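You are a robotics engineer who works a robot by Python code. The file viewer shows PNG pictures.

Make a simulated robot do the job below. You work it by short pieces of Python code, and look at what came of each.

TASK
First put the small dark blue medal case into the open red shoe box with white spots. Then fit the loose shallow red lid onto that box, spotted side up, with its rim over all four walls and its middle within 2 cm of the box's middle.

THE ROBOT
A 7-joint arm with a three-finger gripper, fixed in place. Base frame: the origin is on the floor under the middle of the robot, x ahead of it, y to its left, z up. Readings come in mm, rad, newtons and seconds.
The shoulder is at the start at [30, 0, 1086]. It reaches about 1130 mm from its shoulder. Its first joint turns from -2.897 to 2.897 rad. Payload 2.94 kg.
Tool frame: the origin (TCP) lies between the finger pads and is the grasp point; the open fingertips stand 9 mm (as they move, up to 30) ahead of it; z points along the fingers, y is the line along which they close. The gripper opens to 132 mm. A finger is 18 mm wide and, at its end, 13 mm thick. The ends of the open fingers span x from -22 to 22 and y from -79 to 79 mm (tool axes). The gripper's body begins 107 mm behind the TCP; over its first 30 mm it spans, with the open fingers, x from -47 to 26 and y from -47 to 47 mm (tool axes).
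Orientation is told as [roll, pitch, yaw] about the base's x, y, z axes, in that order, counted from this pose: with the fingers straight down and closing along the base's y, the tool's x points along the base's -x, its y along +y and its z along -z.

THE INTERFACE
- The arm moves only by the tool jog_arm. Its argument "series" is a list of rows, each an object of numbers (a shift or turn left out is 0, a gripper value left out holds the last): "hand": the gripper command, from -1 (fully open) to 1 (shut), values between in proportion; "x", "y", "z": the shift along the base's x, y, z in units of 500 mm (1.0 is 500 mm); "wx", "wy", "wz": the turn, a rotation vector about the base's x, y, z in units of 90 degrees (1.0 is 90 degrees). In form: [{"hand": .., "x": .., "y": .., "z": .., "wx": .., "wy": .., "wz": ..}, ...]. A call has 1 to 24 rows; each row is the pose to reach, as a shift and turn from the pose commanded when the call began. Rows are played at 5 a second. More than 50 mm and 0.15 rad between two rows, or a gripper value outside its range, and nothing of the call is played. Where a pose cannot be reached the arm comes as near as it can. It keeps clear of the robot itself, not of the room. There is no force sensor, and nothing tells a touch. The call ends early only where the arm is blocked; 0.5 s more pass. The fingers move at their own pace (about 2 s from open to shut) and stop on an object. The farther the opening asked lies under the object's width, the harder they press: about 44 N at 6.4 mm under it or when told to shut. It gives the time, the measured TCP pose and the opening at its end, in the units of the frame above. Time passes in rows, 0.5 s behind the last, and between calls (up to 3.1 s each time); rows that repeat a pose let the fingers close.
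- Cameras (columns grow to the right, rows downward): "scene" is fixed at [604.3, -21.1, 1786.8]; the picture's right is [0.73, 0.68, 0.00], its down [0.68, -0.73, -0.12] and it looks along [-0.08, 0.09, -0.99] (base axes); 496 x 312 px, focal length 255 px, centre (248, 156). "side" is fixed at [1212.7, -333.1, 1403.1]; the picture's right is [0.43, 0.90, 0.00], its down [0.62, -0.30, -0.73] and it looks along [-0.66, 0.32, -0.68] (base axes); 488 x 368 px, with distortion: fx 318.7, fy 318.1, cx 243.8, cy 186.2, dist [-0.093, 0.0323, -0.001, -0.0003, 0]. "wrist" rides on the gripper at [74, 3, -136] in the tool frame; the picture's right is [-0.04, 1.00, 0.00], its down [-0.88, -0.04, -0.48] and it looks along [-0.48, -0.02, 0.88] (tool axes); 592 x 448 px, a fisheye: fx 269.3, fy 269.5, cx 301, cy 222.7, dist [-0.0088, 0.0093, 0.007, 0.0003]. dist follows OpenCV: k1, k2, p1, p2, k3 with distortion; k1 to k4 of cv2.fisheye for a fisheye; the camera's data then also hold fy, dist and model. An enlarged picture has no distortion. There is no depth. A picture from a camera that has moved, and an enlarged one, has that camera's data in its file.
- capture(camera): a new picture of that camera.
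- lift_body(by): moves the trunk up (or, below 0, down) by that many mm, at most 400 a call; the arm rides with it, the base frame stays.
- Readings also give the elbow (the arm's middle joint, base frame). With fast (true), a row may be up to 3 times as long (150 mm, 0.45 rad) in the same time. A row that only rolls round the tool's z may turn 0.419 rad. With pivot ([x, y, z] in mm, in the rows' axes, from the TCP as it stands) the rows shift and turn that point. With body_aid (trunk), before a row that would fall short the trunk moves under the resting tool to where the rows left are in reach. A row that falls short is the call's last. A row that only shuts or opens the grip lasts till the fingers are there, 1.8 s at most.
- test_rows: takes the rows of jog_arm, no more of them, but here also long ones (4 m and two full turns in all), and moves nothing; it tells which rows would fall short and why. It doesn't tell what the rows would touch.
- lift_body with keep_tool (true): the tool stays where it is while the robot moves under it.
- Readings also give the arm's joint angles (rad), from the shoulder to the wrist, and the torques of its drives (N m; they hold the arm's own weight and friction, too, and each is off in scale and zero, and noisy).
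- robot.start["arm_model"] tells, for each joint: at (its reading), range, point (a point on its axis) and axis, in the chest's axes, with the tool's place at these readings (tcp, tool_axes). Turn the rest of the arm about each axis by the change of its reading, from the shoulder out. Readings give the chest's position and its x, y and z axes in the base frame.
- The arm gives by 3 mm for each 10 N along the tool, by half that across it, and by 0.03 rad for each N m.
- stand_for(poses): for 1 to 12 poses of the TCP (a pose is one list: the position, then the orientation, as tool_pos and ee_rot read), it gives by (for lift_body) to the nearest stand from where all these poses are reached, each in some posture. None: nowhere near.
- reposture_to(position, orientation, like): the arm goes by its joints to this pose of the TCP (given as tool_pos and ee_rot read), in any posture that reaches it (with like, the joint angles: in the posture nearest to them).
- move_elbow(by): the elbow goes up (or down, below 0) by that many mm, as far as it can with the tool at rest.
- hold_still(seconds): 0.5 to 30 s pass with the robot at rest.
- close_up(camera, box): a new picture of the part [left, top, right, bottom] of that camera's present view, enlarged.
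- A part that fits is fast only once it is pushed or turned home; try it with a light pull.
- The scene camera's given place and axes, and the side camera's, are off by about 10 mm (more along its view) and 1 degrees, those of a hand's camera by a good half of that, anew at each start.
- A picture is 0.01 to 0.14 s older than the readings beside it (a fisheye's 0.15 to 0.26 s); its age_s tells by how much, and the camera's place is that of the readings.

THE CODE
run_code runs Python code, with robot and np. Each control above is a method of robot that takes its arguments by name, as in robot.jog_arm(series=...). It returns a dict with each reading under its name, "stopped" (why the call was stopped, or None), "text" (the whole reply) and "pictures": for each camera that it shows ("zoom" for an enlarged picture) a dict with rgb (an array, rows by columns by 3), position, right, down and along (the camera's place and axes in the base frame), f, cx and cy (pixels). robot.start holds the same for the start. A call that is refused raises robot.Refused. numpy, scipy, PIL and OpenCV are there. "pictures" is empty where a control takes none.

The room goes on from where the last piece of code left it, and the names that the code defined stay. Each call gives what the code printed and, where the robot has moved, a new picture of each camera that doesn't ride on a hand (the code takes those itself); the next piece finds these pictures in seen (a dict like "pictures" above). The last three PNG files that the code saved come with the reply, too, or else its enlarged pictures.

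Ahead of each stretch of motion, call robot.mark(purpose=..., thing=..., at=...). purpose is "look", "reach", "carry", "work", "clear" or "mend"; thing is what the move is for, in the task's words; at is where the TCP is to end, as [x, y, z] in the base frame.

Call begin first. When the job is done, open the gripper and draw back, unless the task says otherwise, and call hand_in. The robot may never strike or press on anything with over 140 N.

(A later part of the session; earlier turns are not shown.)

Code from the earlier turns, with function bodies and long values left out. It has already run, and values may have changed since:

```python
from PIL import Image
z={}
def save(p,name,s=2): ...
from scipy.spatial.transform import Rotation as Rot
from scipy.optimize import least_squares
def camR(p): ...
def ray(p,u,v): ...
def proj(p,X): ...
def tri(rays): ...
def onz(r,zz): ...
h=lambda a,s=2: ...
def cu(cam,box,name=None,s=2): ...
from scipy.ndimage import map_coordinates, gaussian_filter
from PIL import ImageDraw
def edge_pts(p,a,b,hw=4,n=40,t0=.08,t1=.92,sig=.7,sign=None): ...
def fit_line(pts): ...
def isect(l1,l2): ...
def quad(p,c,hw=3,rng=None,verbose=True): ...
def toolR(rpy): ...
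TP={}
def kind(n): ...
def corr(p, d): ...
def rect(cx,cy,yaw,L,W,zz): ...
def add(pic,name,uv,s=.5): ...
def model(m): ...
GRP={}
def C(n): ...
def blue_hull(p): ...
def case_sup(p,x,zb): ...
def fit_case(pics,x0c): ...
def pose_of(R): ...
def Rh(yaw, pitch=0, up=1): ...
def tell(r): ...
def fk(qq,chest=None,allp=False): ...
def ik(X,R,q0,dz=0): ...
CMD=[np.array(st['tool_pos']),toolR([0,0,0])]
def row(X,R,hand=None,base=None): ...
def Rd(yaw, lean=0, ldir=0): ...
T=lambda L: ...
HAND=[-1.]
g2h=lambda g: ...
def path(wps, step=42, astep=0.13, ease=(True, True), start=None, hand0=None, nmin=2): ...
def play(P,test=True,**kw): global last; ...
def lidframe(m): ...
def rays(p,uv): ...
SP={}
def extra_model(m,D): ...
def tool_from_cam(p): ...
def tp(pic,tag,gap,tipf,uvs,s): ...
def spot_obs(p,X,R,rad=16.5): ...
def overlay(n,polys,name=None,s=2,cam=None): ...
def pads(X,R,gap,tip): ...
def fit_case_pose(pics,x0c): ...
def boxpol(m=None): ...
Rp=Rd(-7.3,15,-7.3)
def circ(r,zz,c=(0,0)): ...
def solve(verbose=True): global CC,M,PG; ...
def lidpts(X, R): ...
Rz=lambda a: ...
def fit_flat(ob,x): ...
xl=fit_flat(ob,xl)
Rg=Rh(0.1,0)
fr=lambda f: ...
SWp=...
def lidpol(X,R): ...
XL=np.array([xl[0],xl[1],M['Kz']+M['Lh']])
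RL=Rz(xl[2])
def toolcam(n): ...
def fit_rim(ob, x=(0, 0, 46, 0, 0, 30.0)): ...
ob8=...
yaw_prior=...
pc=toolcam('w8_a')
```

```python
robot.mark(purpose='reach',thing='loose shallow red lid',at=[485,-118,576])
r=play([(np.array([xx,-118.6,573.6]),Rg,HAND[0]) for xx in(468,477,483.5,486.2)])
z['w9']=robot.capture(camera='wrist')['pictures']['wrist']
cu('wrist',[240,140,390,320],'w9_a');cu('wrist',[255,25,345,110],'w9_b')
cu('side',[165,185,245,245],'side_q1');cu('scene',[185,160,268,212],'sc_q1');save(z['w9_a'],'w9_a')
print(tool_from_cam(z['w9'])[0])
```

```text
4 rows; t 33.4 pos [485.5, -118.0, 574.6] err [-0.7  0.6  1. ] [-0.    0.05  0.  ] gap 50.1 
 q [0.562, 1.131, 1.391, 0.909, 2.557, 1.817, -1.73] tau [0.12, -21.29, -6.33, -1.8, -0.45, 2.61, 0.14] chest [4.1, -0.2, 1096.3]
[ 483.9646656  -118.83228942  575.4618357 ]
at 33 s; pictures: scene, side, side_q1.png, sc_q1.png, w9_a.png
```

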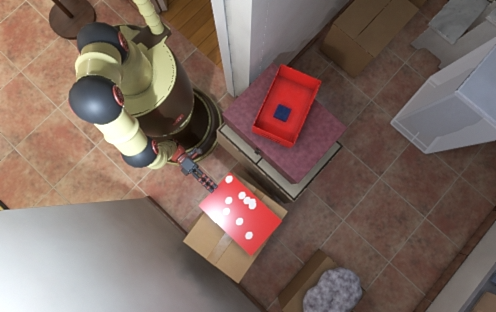

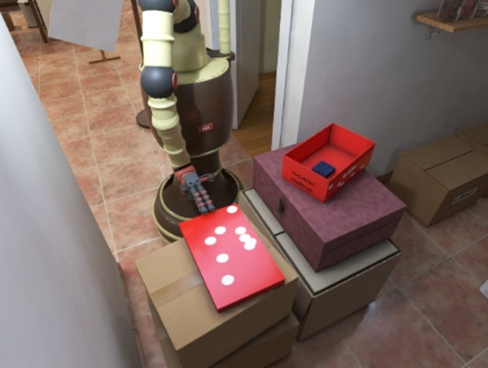

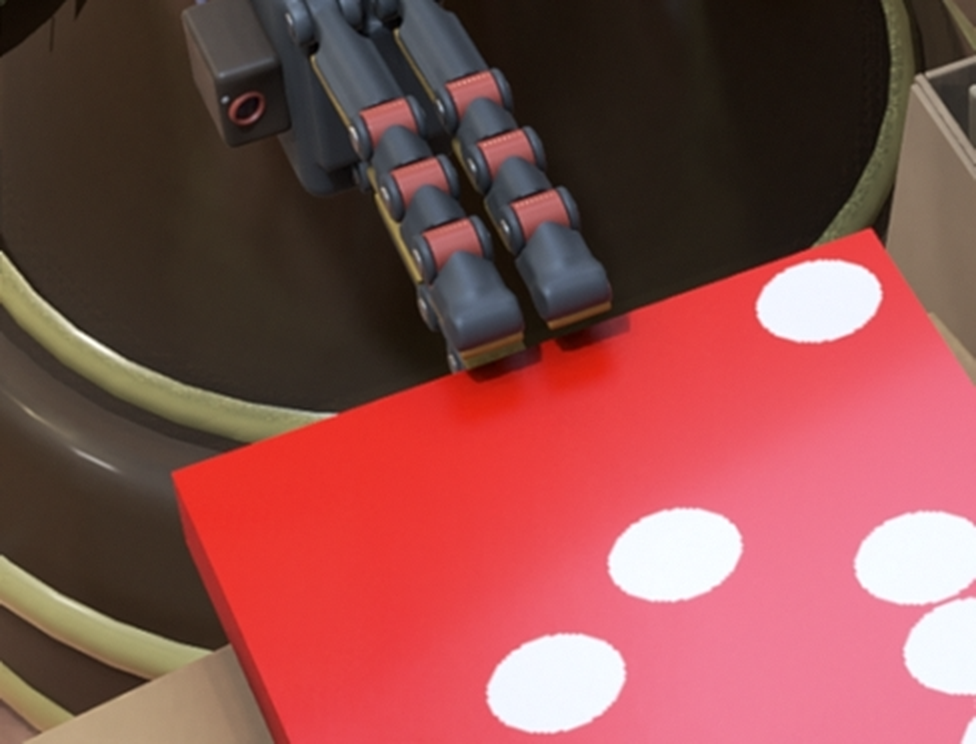

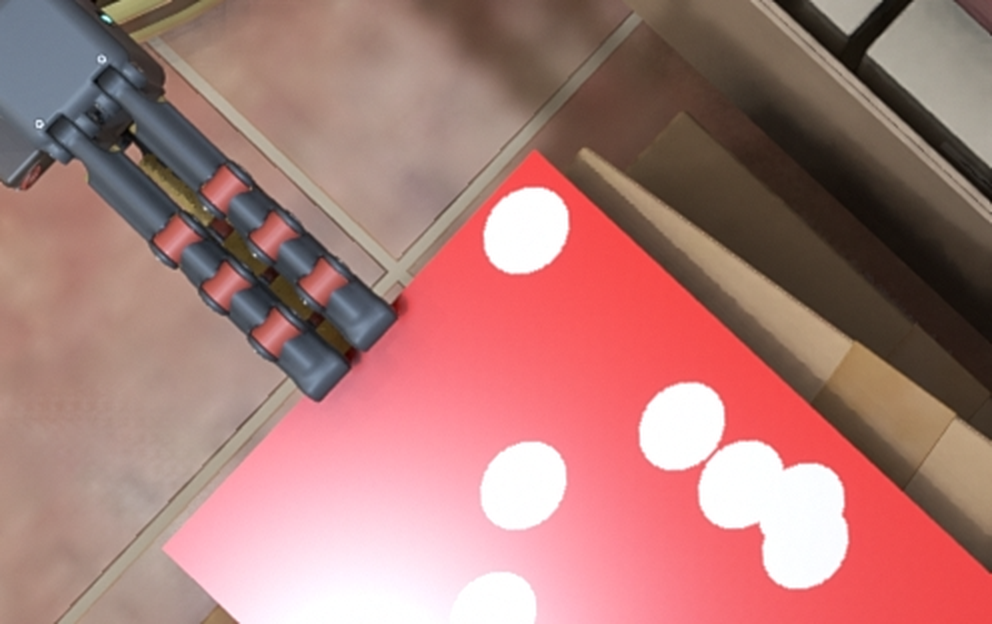

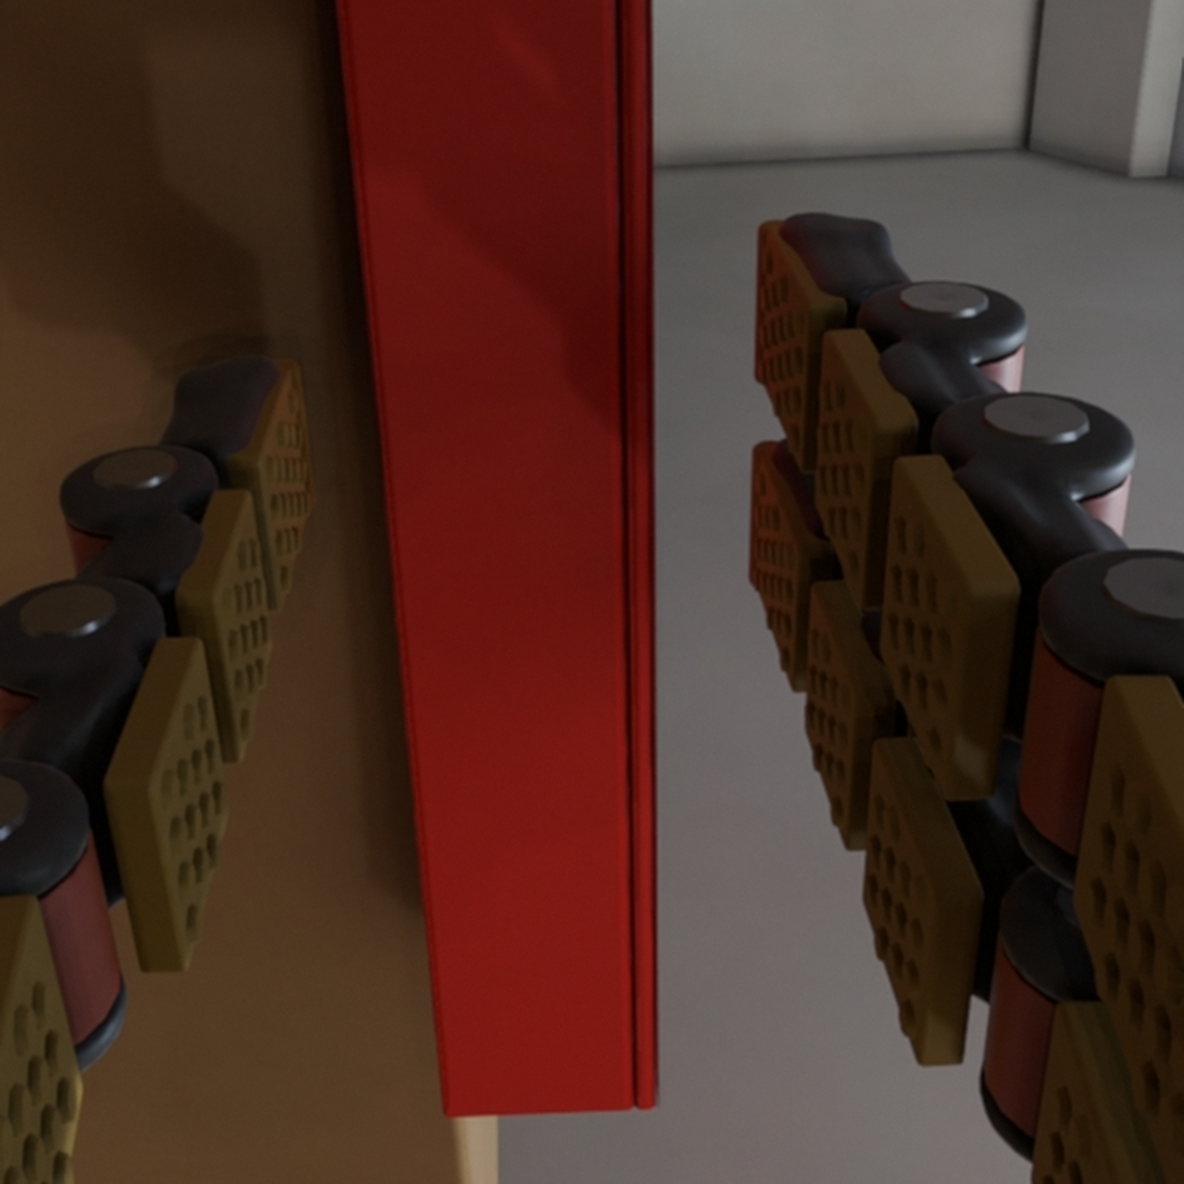

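```python
for a in[(462,355),(523,337),(549,327),(611,308)]: print('up pad',onz(ray(C('side_q1'),*h(a)),601.8).round(1))
for a in[(398,316),(364,352),(351,366),(318,402)]: print('up tip',onz(ray(C('sc_q1'),*h(a)),606).round(1))
save(z['w9_b'],'w9_b')
```

```text
up pad [ 513.  -140.8  601.8]
up pad [ 514.1 -123.2  601.8]
up pad [ 513.7 -115.4  601.8]
up pad [514.6 -97.2 601.8]
up tip [515.  -96.9 606. ]
up tip [ 514.9 -115.7  606. ]
up tip [ 515. -123.  606.]
up tip [ 515.2 -141.4  606. ]
at 33 s; pictures: w9_b.png
```

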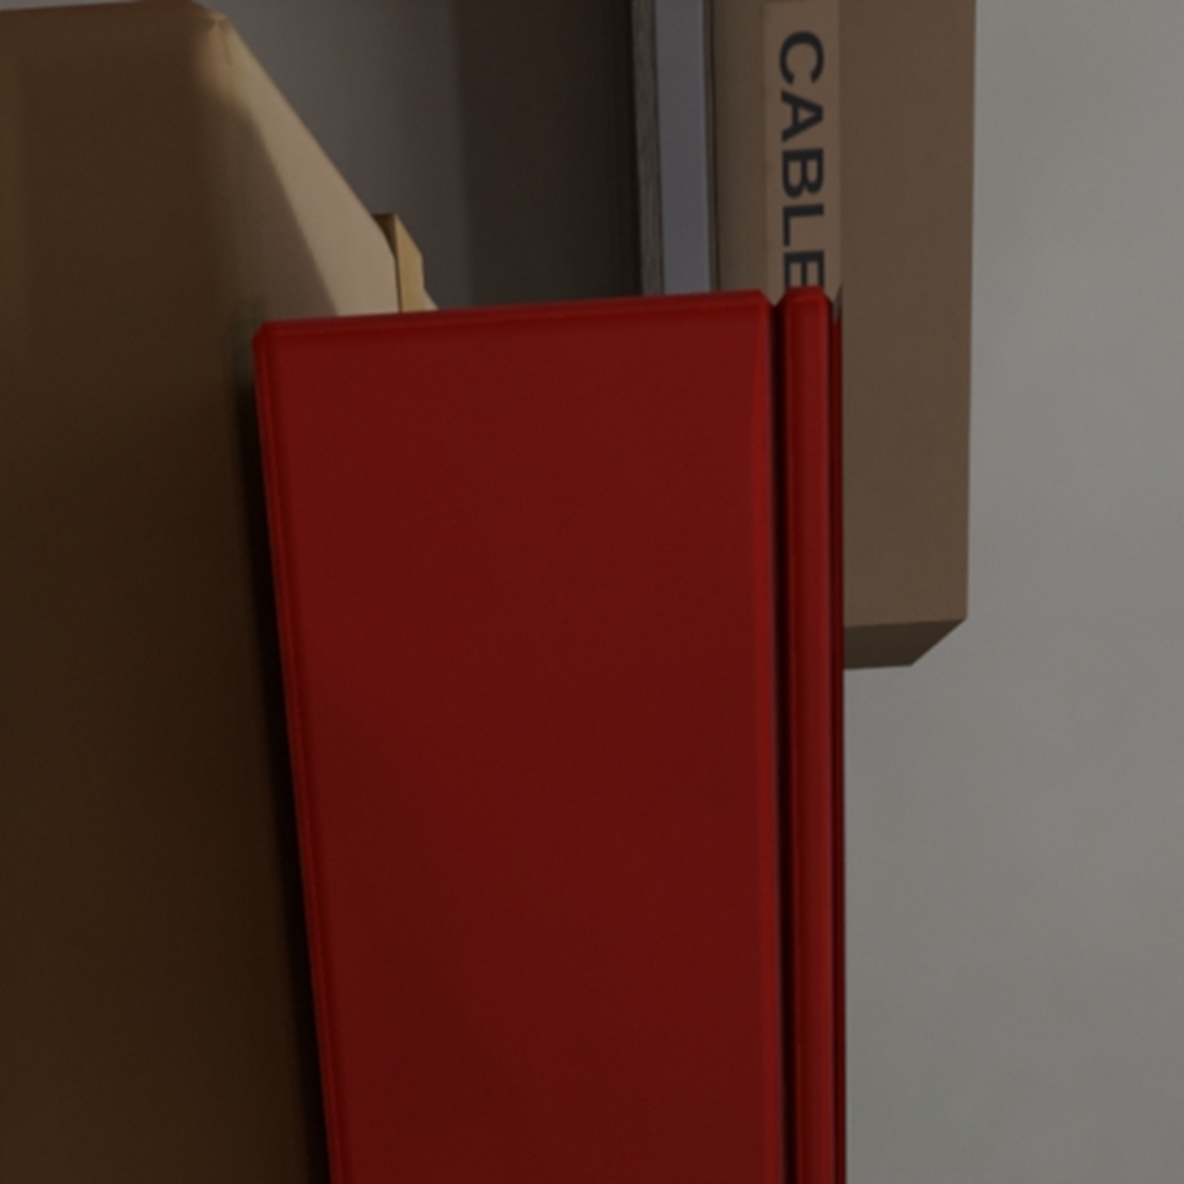

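```python
ob9=[('w9_b','LB',np.array(h((838,284)))),('w9_b','lB',np.array(h((251,322)))),('w9_a','LA',np.array(h((657,1108)))),('w9_a','lA',np.array(h((443,1117))))]
yaw_prior=0;xr=fit_rim(ob9)
if 22<xr[2]<25.5:
    r=play([(CMD[0],Rg,g2h(18))],test=False)
    z['w10']=robot.capture(camera='wrist')['pictures']['wrist']
    cu('wrist',[255,25,345,110],'w10_b');cu('side',[165,185,245,245],'side_q2');cu('scene',[185,160,268,212],'sc_q2');cu('wrist',[240,140,390,320],'w10_a')
```

```text
[-0.18 -1.75 25.35 -0.08  0.   30.18] [-0.   0.1  0.  -0.1  0.1  0.1 -0.  -0.1  0. ]
1 rows; t 34.8 pos [485.6, -117.9, 575.5] err [-0.6  0.7  1.9] [0.06 0.05 0.  ] gap 29.7 
 q [0.565, 1.133, 1.391, 0.909, 2.555, 1.815, -1.73] tau [0.6, -22.09, -5.95, -1.45, -0.56, 2.58, 0.16] chest [4.2, -0.2, 1096.3]
at 35 s; pictures: scene, side, side_q2.png, sc_q2.png, w10_a.png
```

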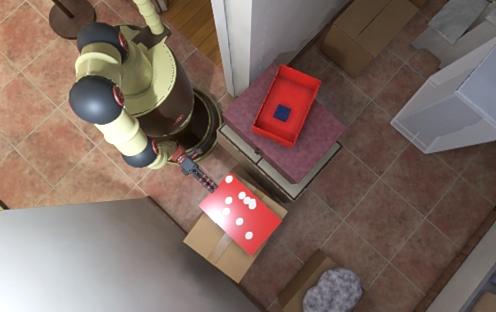

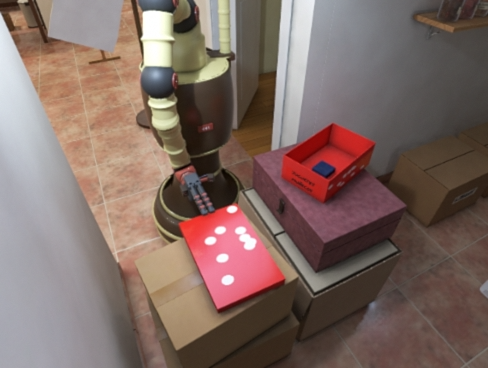

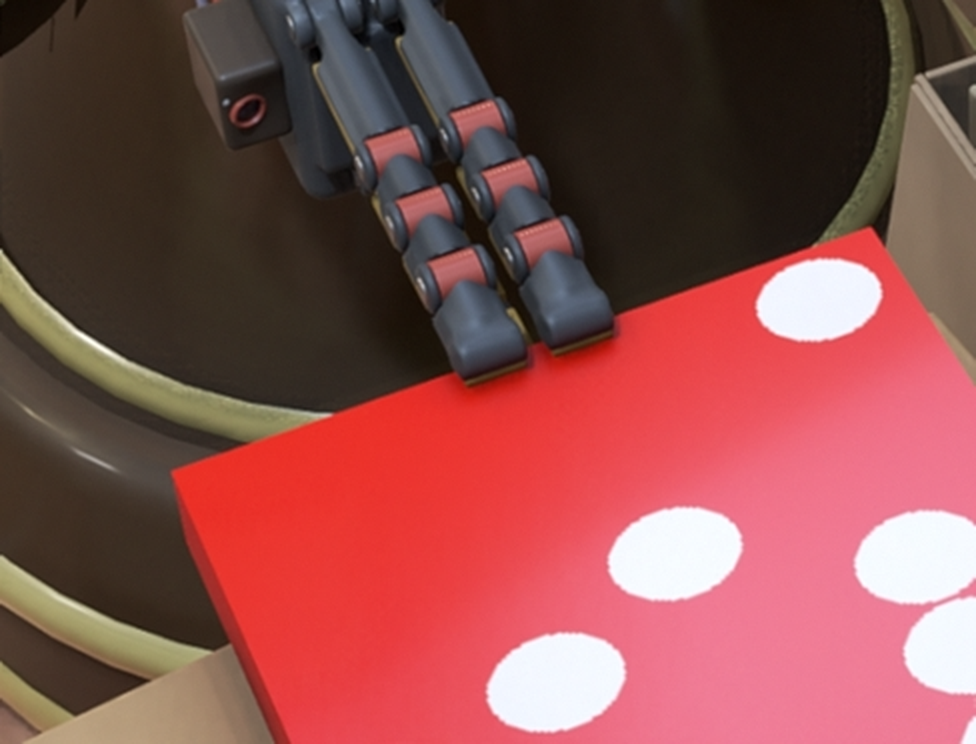

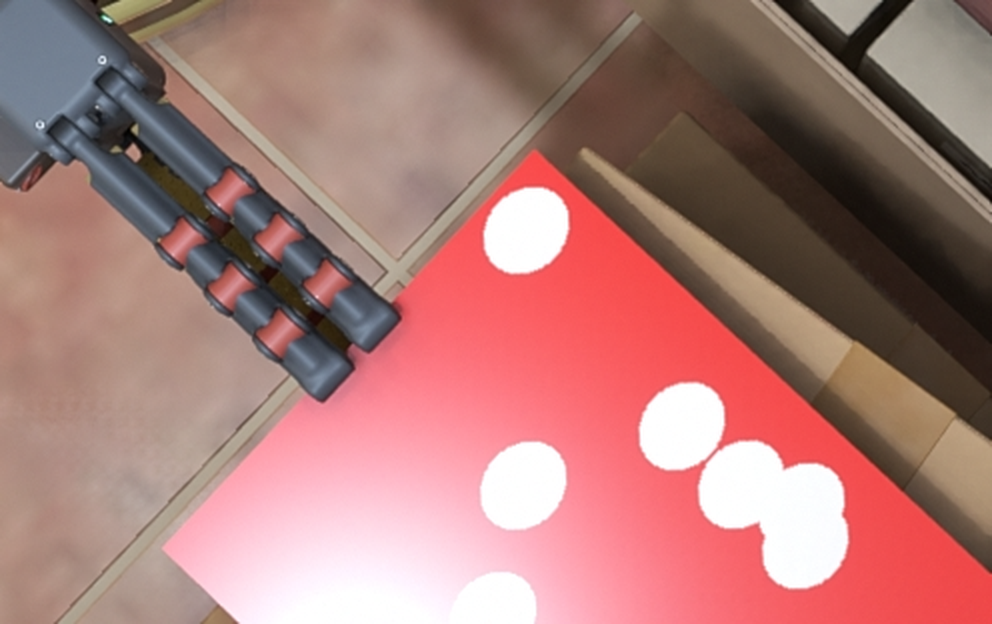

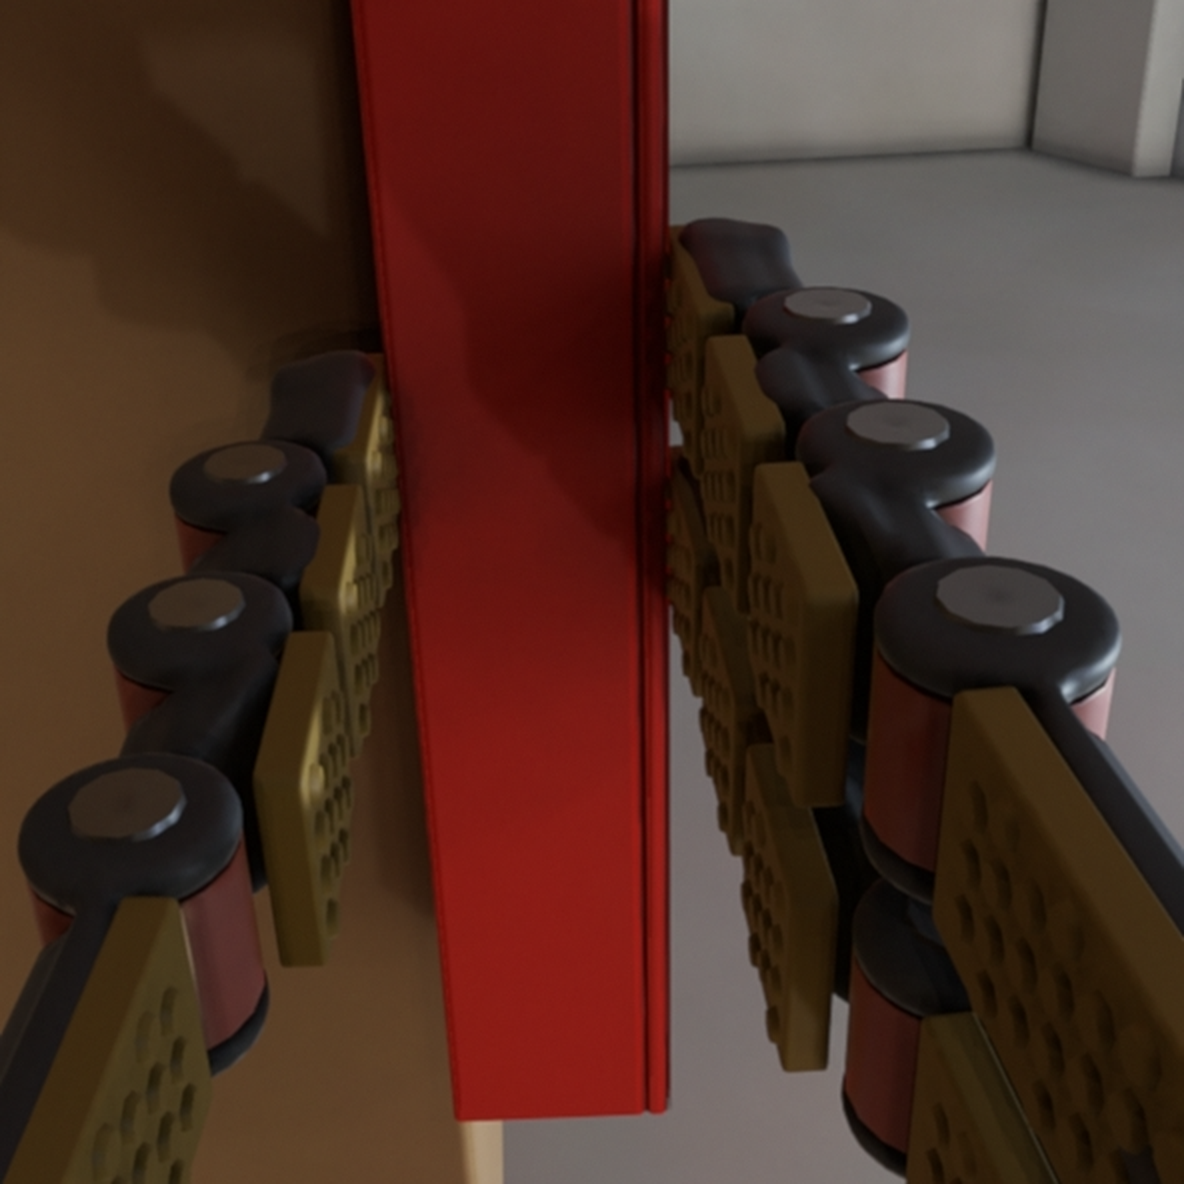

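```python
for a in[(467,385),(526,365),(554,354),(615,335)]: print('up pad',onz(ray(C('side_q2'),*h(a)),590.5).round(1))
for a in[(171,471),(873,226)]: print('lid',onz(ray(C('side_q2'),*h(a)),590.5).round(1))
robot.mark(purpose='carry',thing='loose shallow red lid',at=[553,202,677])
r=play([(np.array([486.2,-118.6,zz]),Rg,HAND[0]) for zz in(577,585,597,608,615)])
z['w11']=robot.capture(camera='wrist')['pictures']['wrist']
cu('wrist',[255,25,345,110],'w11_b',1);cu('side',[165,185,300,320],'side_h1');cu('scene',[188,162,295,268],'sc_h1');cu('wrist',[240,140,390,320],'w11_a')
```

```text
up pad [ 514.1 -140.7  590.5]
up pad [ 514.3 -123.4  590.5]
up pad [ 513.9 -114.8  590.5]
up pad [514.6 -96.8 590.5]
lid [ 508.4 -223.9  590.5]
lid [507.7 -13.8 590.5]
5 rows; t 36.3 pos [486.0, -117.6, 617.4] err [-0.2  1.   2.4] [ 0.06 -0.07  0.  ] gap 29.7 
 q [0.562, 0.983, 1.435, 1.028, 2.557, 1.829, -1.737] tau [0.8, -21.97, -7.54, -1.46, -0.65, 2.81, 0.15] chest [4.1, -0.2, 1096.3]
at 36 s; pictures: scene, side, side_h1.png, sc_h1.png, w11_a.png
```

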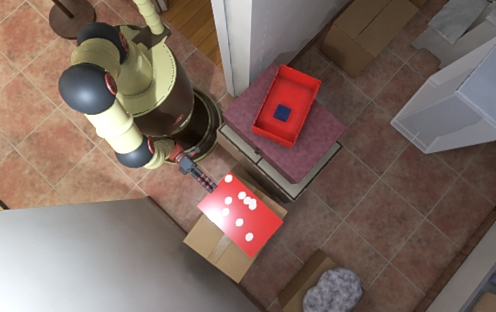

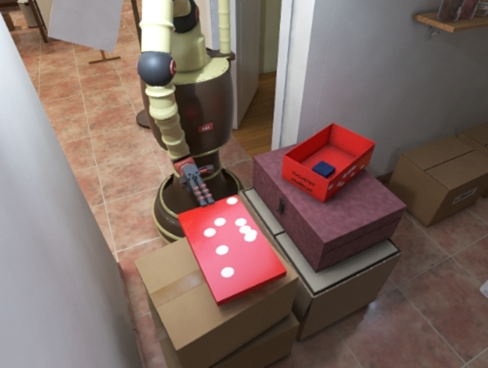

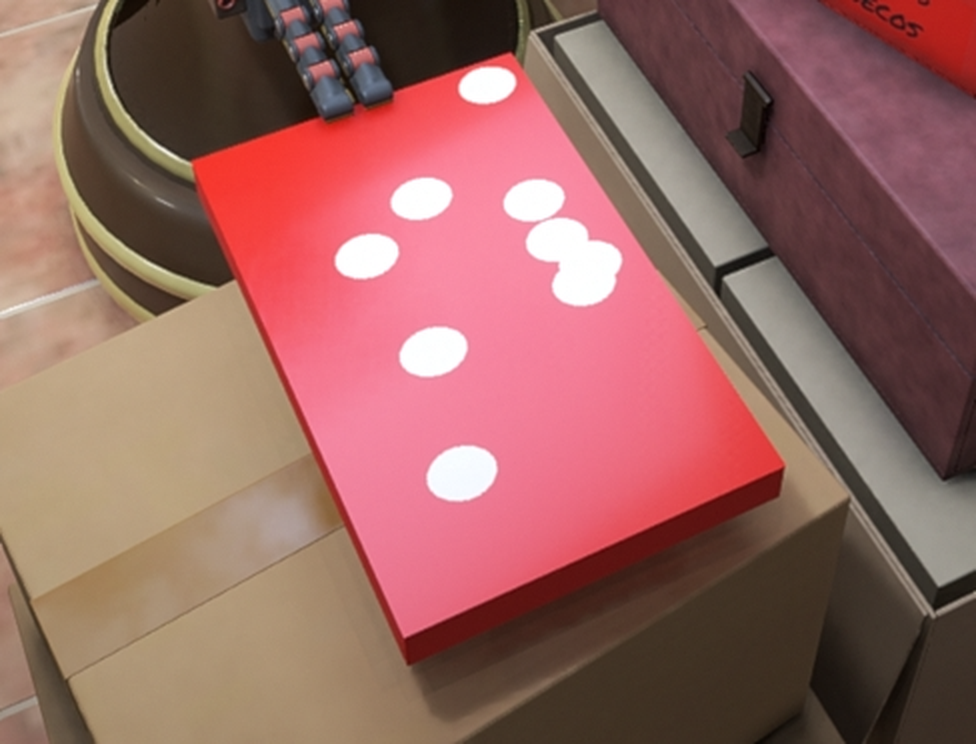

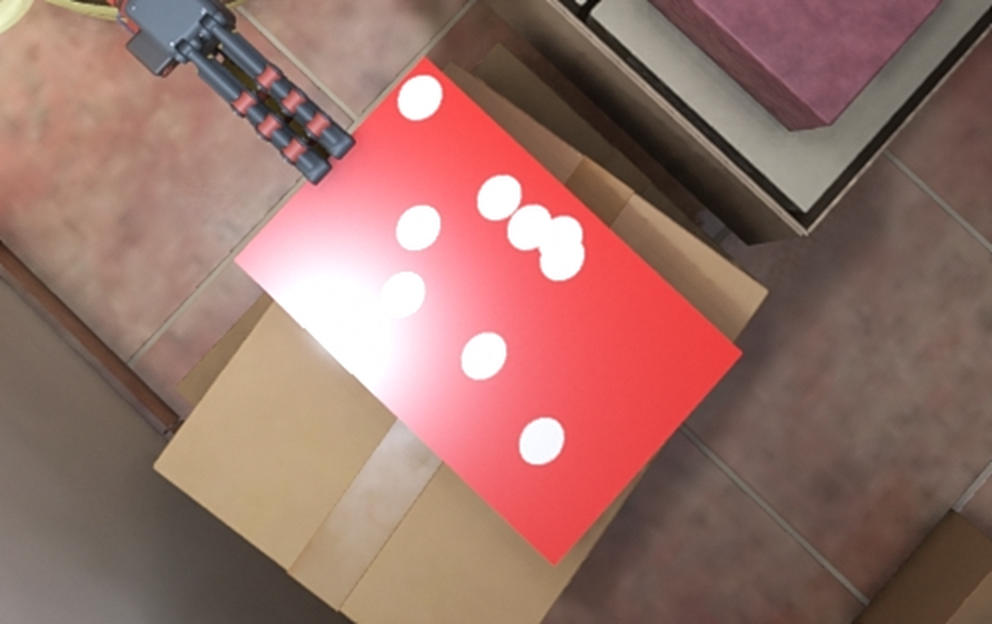

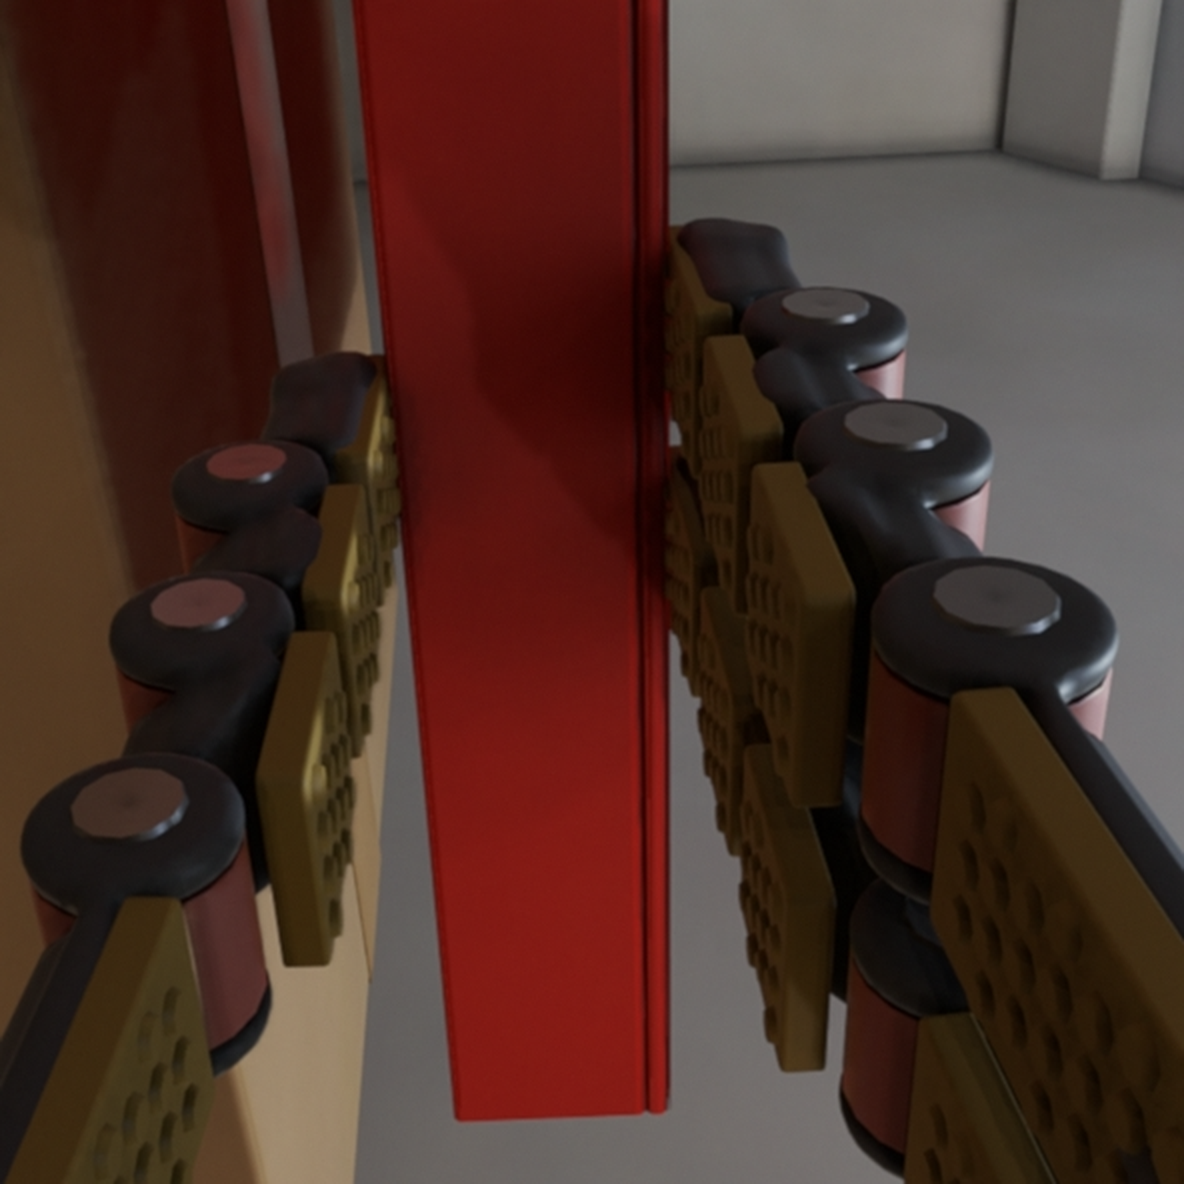

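```python
def edge_obs(n,A,B,hw=3,t=(.06,.94),npts=40,sign=None):
    p=C(n);a,b=proj(p,[A,B]);pts=edge_pts(z[n],a,b,hw,n=npts,t0=t[0],t1=t[1],sign=sign)
    if len(pts)<8: return None
    c,d,sd,k=fit_line(pts);nn=np.array([-d[1],d[0]]);keep=np.abs((pts-c)@nn)<max(3*sd,.2);s=(pts[keep]-c)@d
    return np.array([c+d*s.min(),c+d*s.max()]),sd,k
def edge_res(n,A,B,uv):
    p=C(n);a,b=proj(p,[A,B]);d=(b-a)/np.linalg.norm(b-a);return (uv-a)@np.array([-d[1],d[0]])
def fit_lid(pics,X,R,edges=None,hw=4,verbose=True):
    for it in range(3):
        D=lidpts(X,R);E=[];S=[]
        for n in pics:
            for a,b in(edges or{}).get(n,[('LA','LB'),('LB','LC'),('LC','LD'),('LD','LA')]):
                e=edge_obs(n,D[a],D[b],hw if it==0 else 2)
                if e and e[1]<.25: E.append((n,a,b,e[0]))
            for k in SP:
                s=spot_obs(C(n),D[k],R)
                if s: S.append((n,k,s[0]))
        def f(x):
            D=lidpts(X+x[:3],Rot.from_rotvec(x[3:]/200).as_matrix()@R)
            return np.concatenate([edge_res(n,D[a],D[b],uv) for n,a,b,uv in E]+[proj(C(n),D[k])[0]-uv for n,k,uv in S])
        s=least_squares(f,np.zeros(6),loss='soft_l1',f_scale=.3);X=X+s.x[:3];R=Rot.from_rotvec(s.x[3:]/200).as_matrix()@R
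    if verbose:
        print('lid',X.round(1),'yaw,pitch(nose down),roll',Rot.from_matrix(R).as_euler('ZYX',degrees=True).round(2),'rms',s.fun.std().round(2),len(E),len(S))
        print([(n[:4],a,b,s.fun[2*i:2*i+2].round(1).tolist()) for i,(n,a,b,uv) in enumerate(E)])
    return X,R
ob=[('side_h1',n,np.array(h(a))) for n,a in[('LA',(192,161)),('LB',(513,53)),('LC',(785,466)),('LD',(404,638))]]+[('sc_h1',n,np.array(h(a))) for n,a in[('LA',(234,261)),('LB',(426,57)),('LC',(743,353)),('LD',(555,568))]]
def fit_pts(ob,X,R):
    f=lambda x:np.concatenate([proj(C(p),lidpts(X+x[:3],Rot.from_rotvec(x[3:]/200).as_matrix()@R)[n])[0]-uv for p,n,uv in ob])
    s=least_squares(f,np.zeros(6));return X+s.x[:3],Rot.from_rotvec(s.x[3:]/200).as_matrix()@R
XL,RL=fit_pts(ob,XL+[0,0,40],RL)
XL,RL=fit_lid(['side_h1','sc_h1'],XL,RL,hw=2.5)
INH=(CMD[1].T@(XL-CMD[0]),CMD[1].T@RL);print(INH[0])
cu('scene',[245,60,328,150],'sc_box3');cu('side',[275,118,385,205],'side_box3')
D=model(M)
for n in['sc_box3','side_box3']:
    for a,b in[('B1','B2'),('B2','B3'),('B3','B4'),('B4','B1')]:
        e=edge_obs(n,D[a],D[b],3);print(n,a,b,edge_res(n,D[a],D[b],e[0]).round(2),round(e[1],2),e[2])
    overlay(n,boxpol()[:1],s=3)
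```

```text
lid [ 672.1 -117.5  630.8] yaw,pitch(nose down),roll [ 0.23  0.45 -0.01] rms 0.13 8 11
[('side', 'LA', 'LB', [-0.1, -0.1]), ('side', 'LB', 'LC', [-0.1, 0.0]), ('side', 'LC', 'LD', [0.0, 0.0]), ('side', 'LD', 'LA', [-0.3, -0.3]), ('sc_h', 'LA', 'LB', [-0.0, 0.0]), ('sc_h', 'LB', 'LC', [-0.3, -0.3]), ('sc_h', 'LC', 'LD', [-0.1, -0.0]), ('sc_h', 'LD', 'LA', [-0.2, -0.4])]
[  0.80846075  15.80719083 185.94662755]
sc_box3 B1 B2 [ 1.46 -0.27] 1.18 40
sc_box3 B2 B3 [-0.03  0.14] 0.06 38
sc_box3 B3 B4 [-0.08 -0.04] 0.05 40
sc_box3 B4 B1 [0.95 1.05] 0.07 40
side_box3 B1 B2 [1.55 0.99] 0.11 38
side_box3 B2 B3 [-0.08 -0.45] 0.05 40
side_box3 B3 B4 [0.47 0.69] 0.04 40
side_box3 B4 B1 [2.14 1.76] 0.04 31
at 36 s; pictures: side_box3.png, sc_box3_o.png, side_box3_o.png
```

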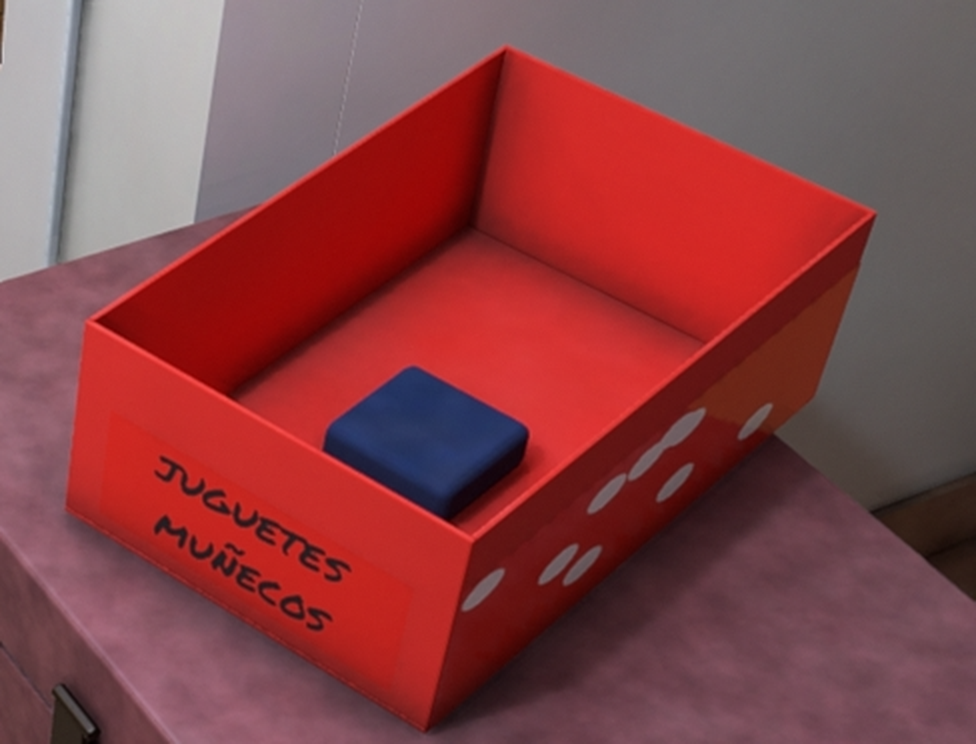

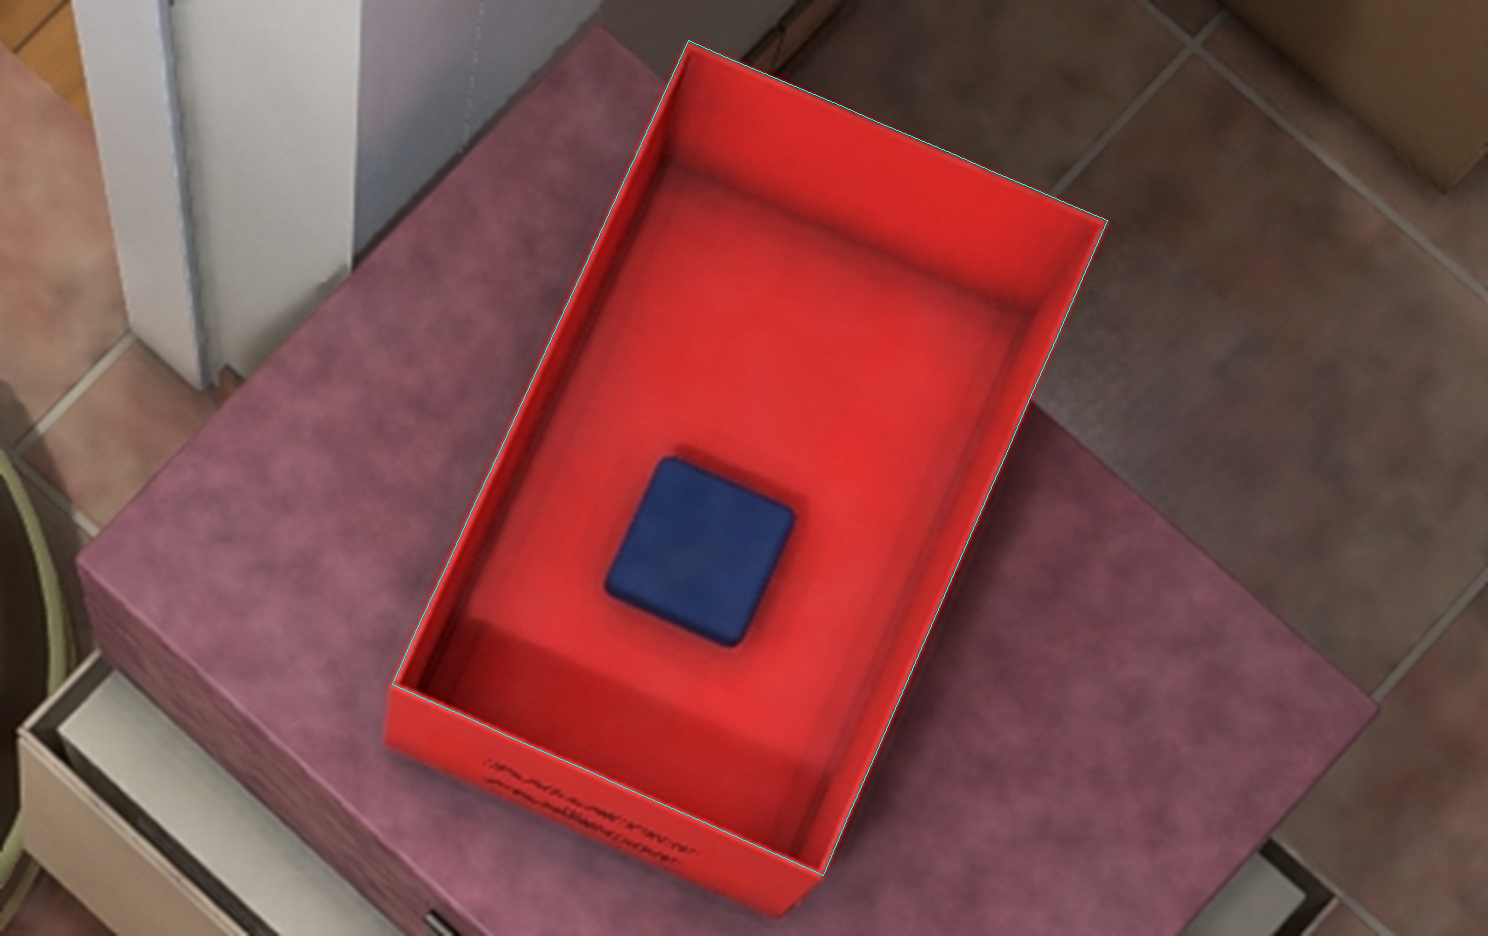

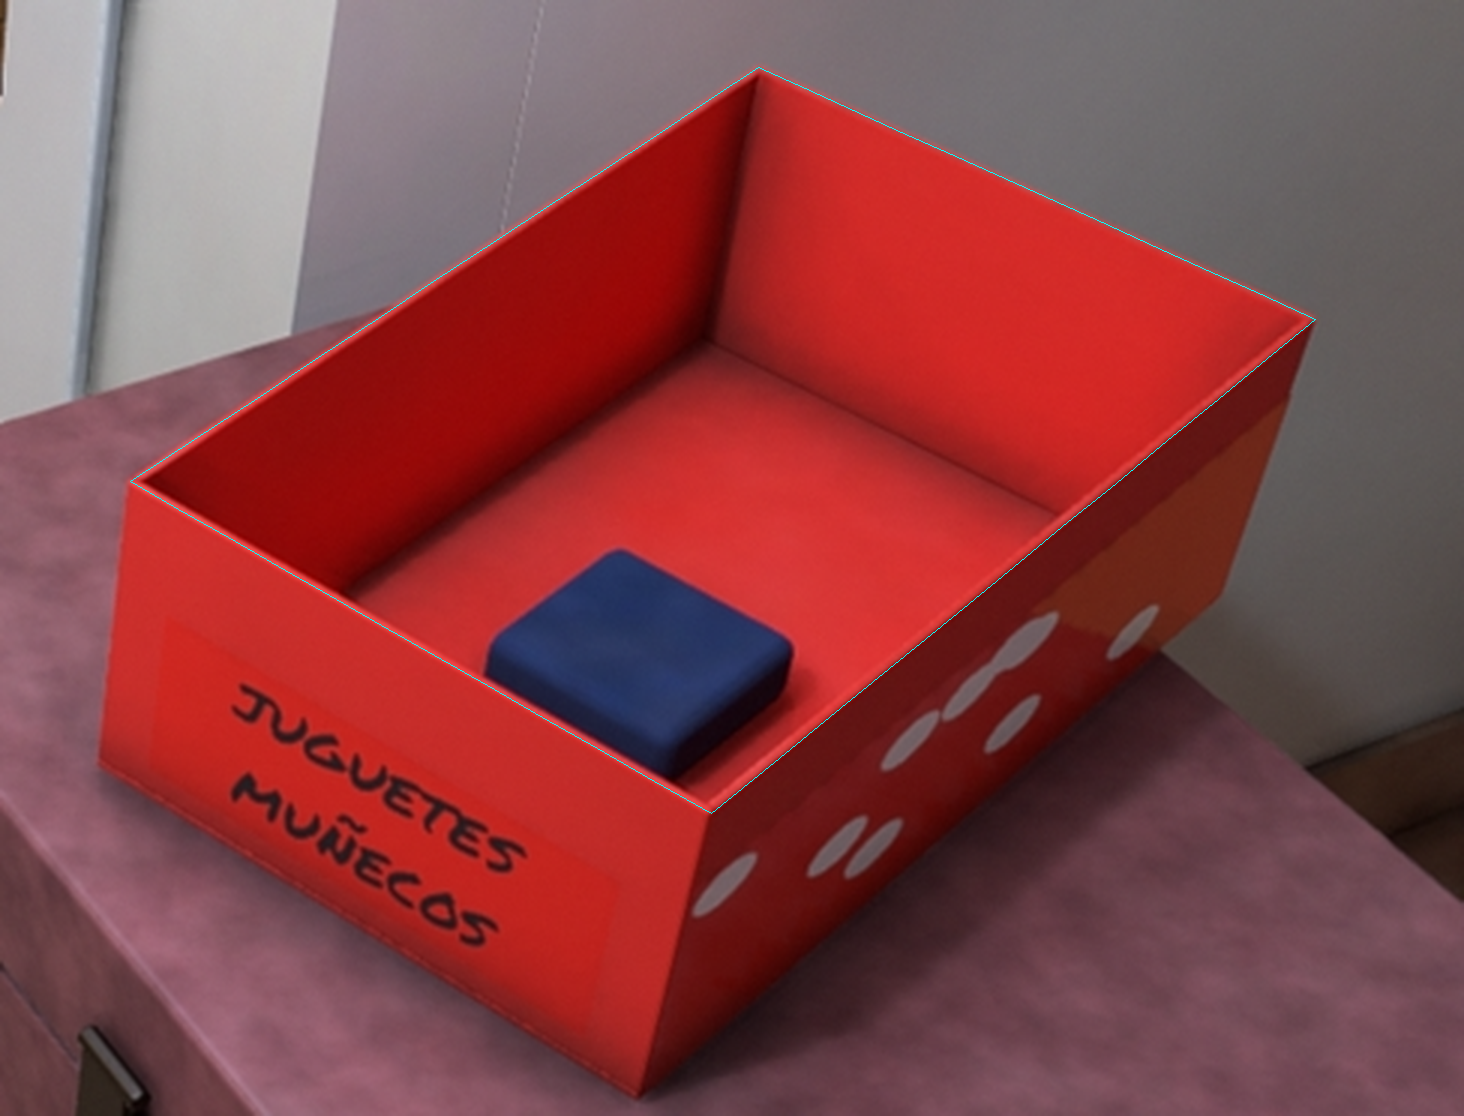

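```python
def profile(n,A,B,out,rng=np.arange(-7,5.01,.25),t=(.1,.9)):
    p=C(n);im=z[n]['rgb'].astype(float);res=[]
    for s in rng:
        uv=proj(p,A+(B-A)*np.linspace(*t,120)[:,None]+out*s)
        res.append([map_coordinates(im[...,k],[uv[:,1],uv[:,0]],order=1).mean() for k in range(3)])
    return rng,np.array(res)
UB=Rz(M['Byaw'])[:,0];VB=Rz(M['Byaw'])[:,1]
cu('scene',[246,95,300,150],'sc_bn',1);cu('scene',[268,58,325,112],'sc_bf',1)
img=Image.new('RGB',(1200,800),'white');d=ImageDraw.Draw(img)
for j,(a,b,out) in enumerate([('B1','B2',VB),('B2','B3',UB),('B3','B4',-VB),('B4','B1',-UB)]):
    for i,n in enumerate(['sc_box3','side_box3','w5_c']):
        s,pr=profile(n,D[a],D[b],out,t=(.1,.9) if not(n=='w5_c' and a=='B3') else (.55,.8))
        X0,Y0=j*300,i*266
        for m in range(-7,6): d.line([(X0+(m+7)*24,Y0),(X0+(m+7)*24,Y0+255)],fill='black' if m==0 else (220,220,220))
        for k,c in enumerate(['red','green','blue']): d.line([(X0+(x+7)*24,Y0+255-y) for x,y in zip(s,pr[:,k])],fill=c)
        d.text((X0+3,Y0+3),n+a+b,fill='black')
img.save('prof.png')
```

```text
at 36 s; pictures: sc_bn.png, sc_bf.png, prof.png
```

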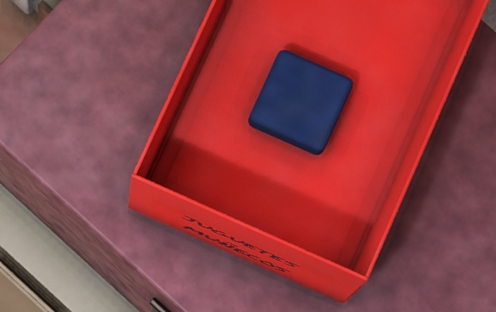

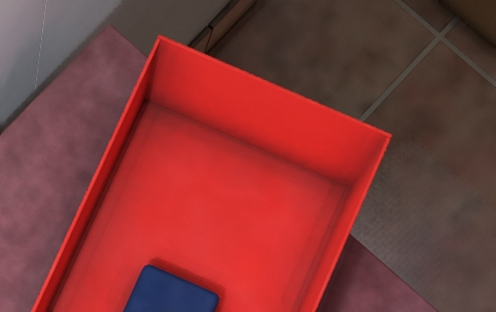

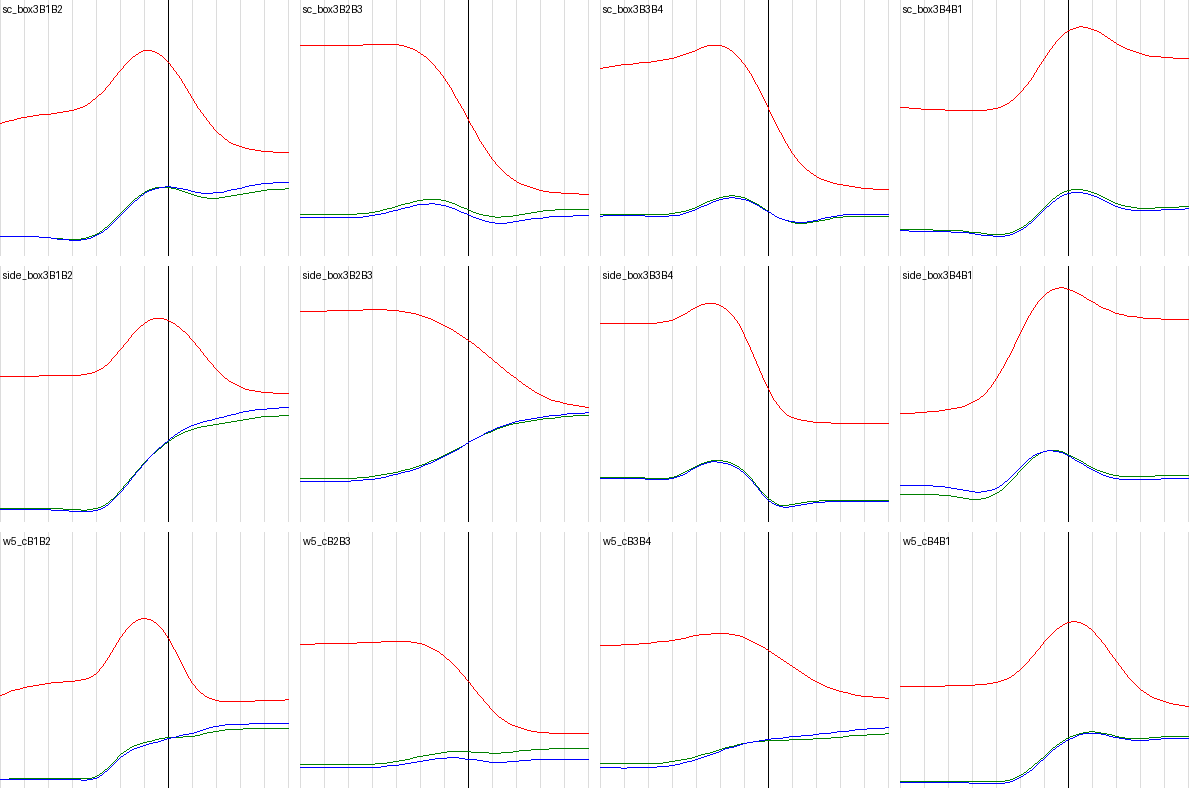

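```python
BC=np.array([M['Bx'],M['By'],M['Cz']+M['Bh']])+.4*VB-.8*UB;print(BC)
FL=np.array([162,0,-30.1])
def lid_target(du,dz,tilt,dv=0,dyaw=0,roll=0):
    # far rim's inner lower edge: du beyond the far wall's outer face, dz over the wall tops
    R=Rot.from_euler('ZYX',[M['Byaw']+dyaw,tilt,roll],degrees=True).as_matrix()
    return BC+UB*(160+du)+VB*dv+[0,0,dz]-R@FL,R
def tool_for(X,R):
    Rt=R@INH[1].T;return X-Rt@INH[0],Rt
def report(X,R):
    Bm=Rz(M['Byaw'])
    for nm,l in[('far L',(162,102)),('far R',(162,-102)),('near L',(-162,102)),('near R',(-162,-102))]:
        p=Bm.T@(X+R@[l[0],l[1],-30.1]-BC);print(nm,'play along %.1f across %.1f  height %.1f'%(abs(p[0])-160,abs(p[1])-100,p[2]))
hov=tool_for(*lid_target(7,10,4.2));print(hov[0])
wp=[([490,-112,690],Rh(3)),([520,-30,765],Rh(36,1)),([548,120,775],Rh(84,3)),(hov[0]+[0,0,28],hov[1]),hov]
PC=path(wp,step=30,astep=.108)
print(len(PC))
for X,R,hh in PC:
    Xl=X+R@INH[0];Dl=lidpts(Xl,R@INH[1]);print(X.round(),'low',min(Dl[k][2] for k in['lA','lB','lC','lD']).round(),'C',Dl['lC'][:2].round(),'B',Dl['lB'][:2].round())
print(robot.test_rows(series=[row(*p) for p in PC[-24:]])['text'])
```

```text
[491.94130414 384.93999761 689.38463052]
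[549.57136794 215.52974517 737.64114764]
24
[ 486. -118.  625.] low 609.0 C [836. -12.] B [507. -13.]
[ 487. -118.  646.] low 629.0 C [836.  -8.] B [507. -12.]
[ 489. -115.  675.] low 658.0 C [835.   3.] B [506.  -9.]
[ 492. -108.  703.] low 686.0 C [832.  27.] B [504.  -1.]
[498. -94. 725.] low 707.0 C [823.  75.] B [499.  13.]
[504. -79. 739.] low 721.0 C [809. 123.] B [493.  27.]
[509. -65. 751.] low 731.0 C [791. 168.] B [487.  40.]
[514. -49. 759.] low 738.0 C [770. 212.] B [482.  53.]
[519. -33. 764.] low 742.0 C [746. 253.] B [476.  65.]
[523. -17. 767.] low 743.0 C [719. 292.] B [470.  76.]
[528.   0. 769.] low 744.0 C [691. 328.] B [465.  87.]
[533.  18. 771.] low 744.0 C [660. 361.] B [461.  98.]
[537.  37. 772.] low 744.0 C [627. 390.] B [457. 108.]
[541.  56. 773.] low 743.0 C [594. 417.] B [454. 119.]
[544.  75. 774.] low 742.0 C [559. 440.] B [451. 129.]
[546.  95. 775.] low 741.0 C [523. 459.] B [449. 139.]
[548. 116. 775.] low 740.0 C [486. 475.] B [446. 149.]
[548. 138. 775.] low 739.0 C [449. 489.] B [444. 160.]
[549. 161. 774.] low 737.0 C [414. 499.] B [442. 172.]
[549. 185. 772.] low 735.0 C [379. 507.] B [442. 184.]
[549. 209. 769.] low 730.0 C [347. 512.] B [443. 197.]
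[550. 216. 754.] low 714.0 C [338. 512.] B [444. 201.]
[550. 216. 742.] low 703.0 C [338. 512.] B [444. 201.]
[550. 216. 738.] low 698.0 C [338. 512.] B [444. 201.]
every row is in reach
at 36 s; pictures: scene, side
```

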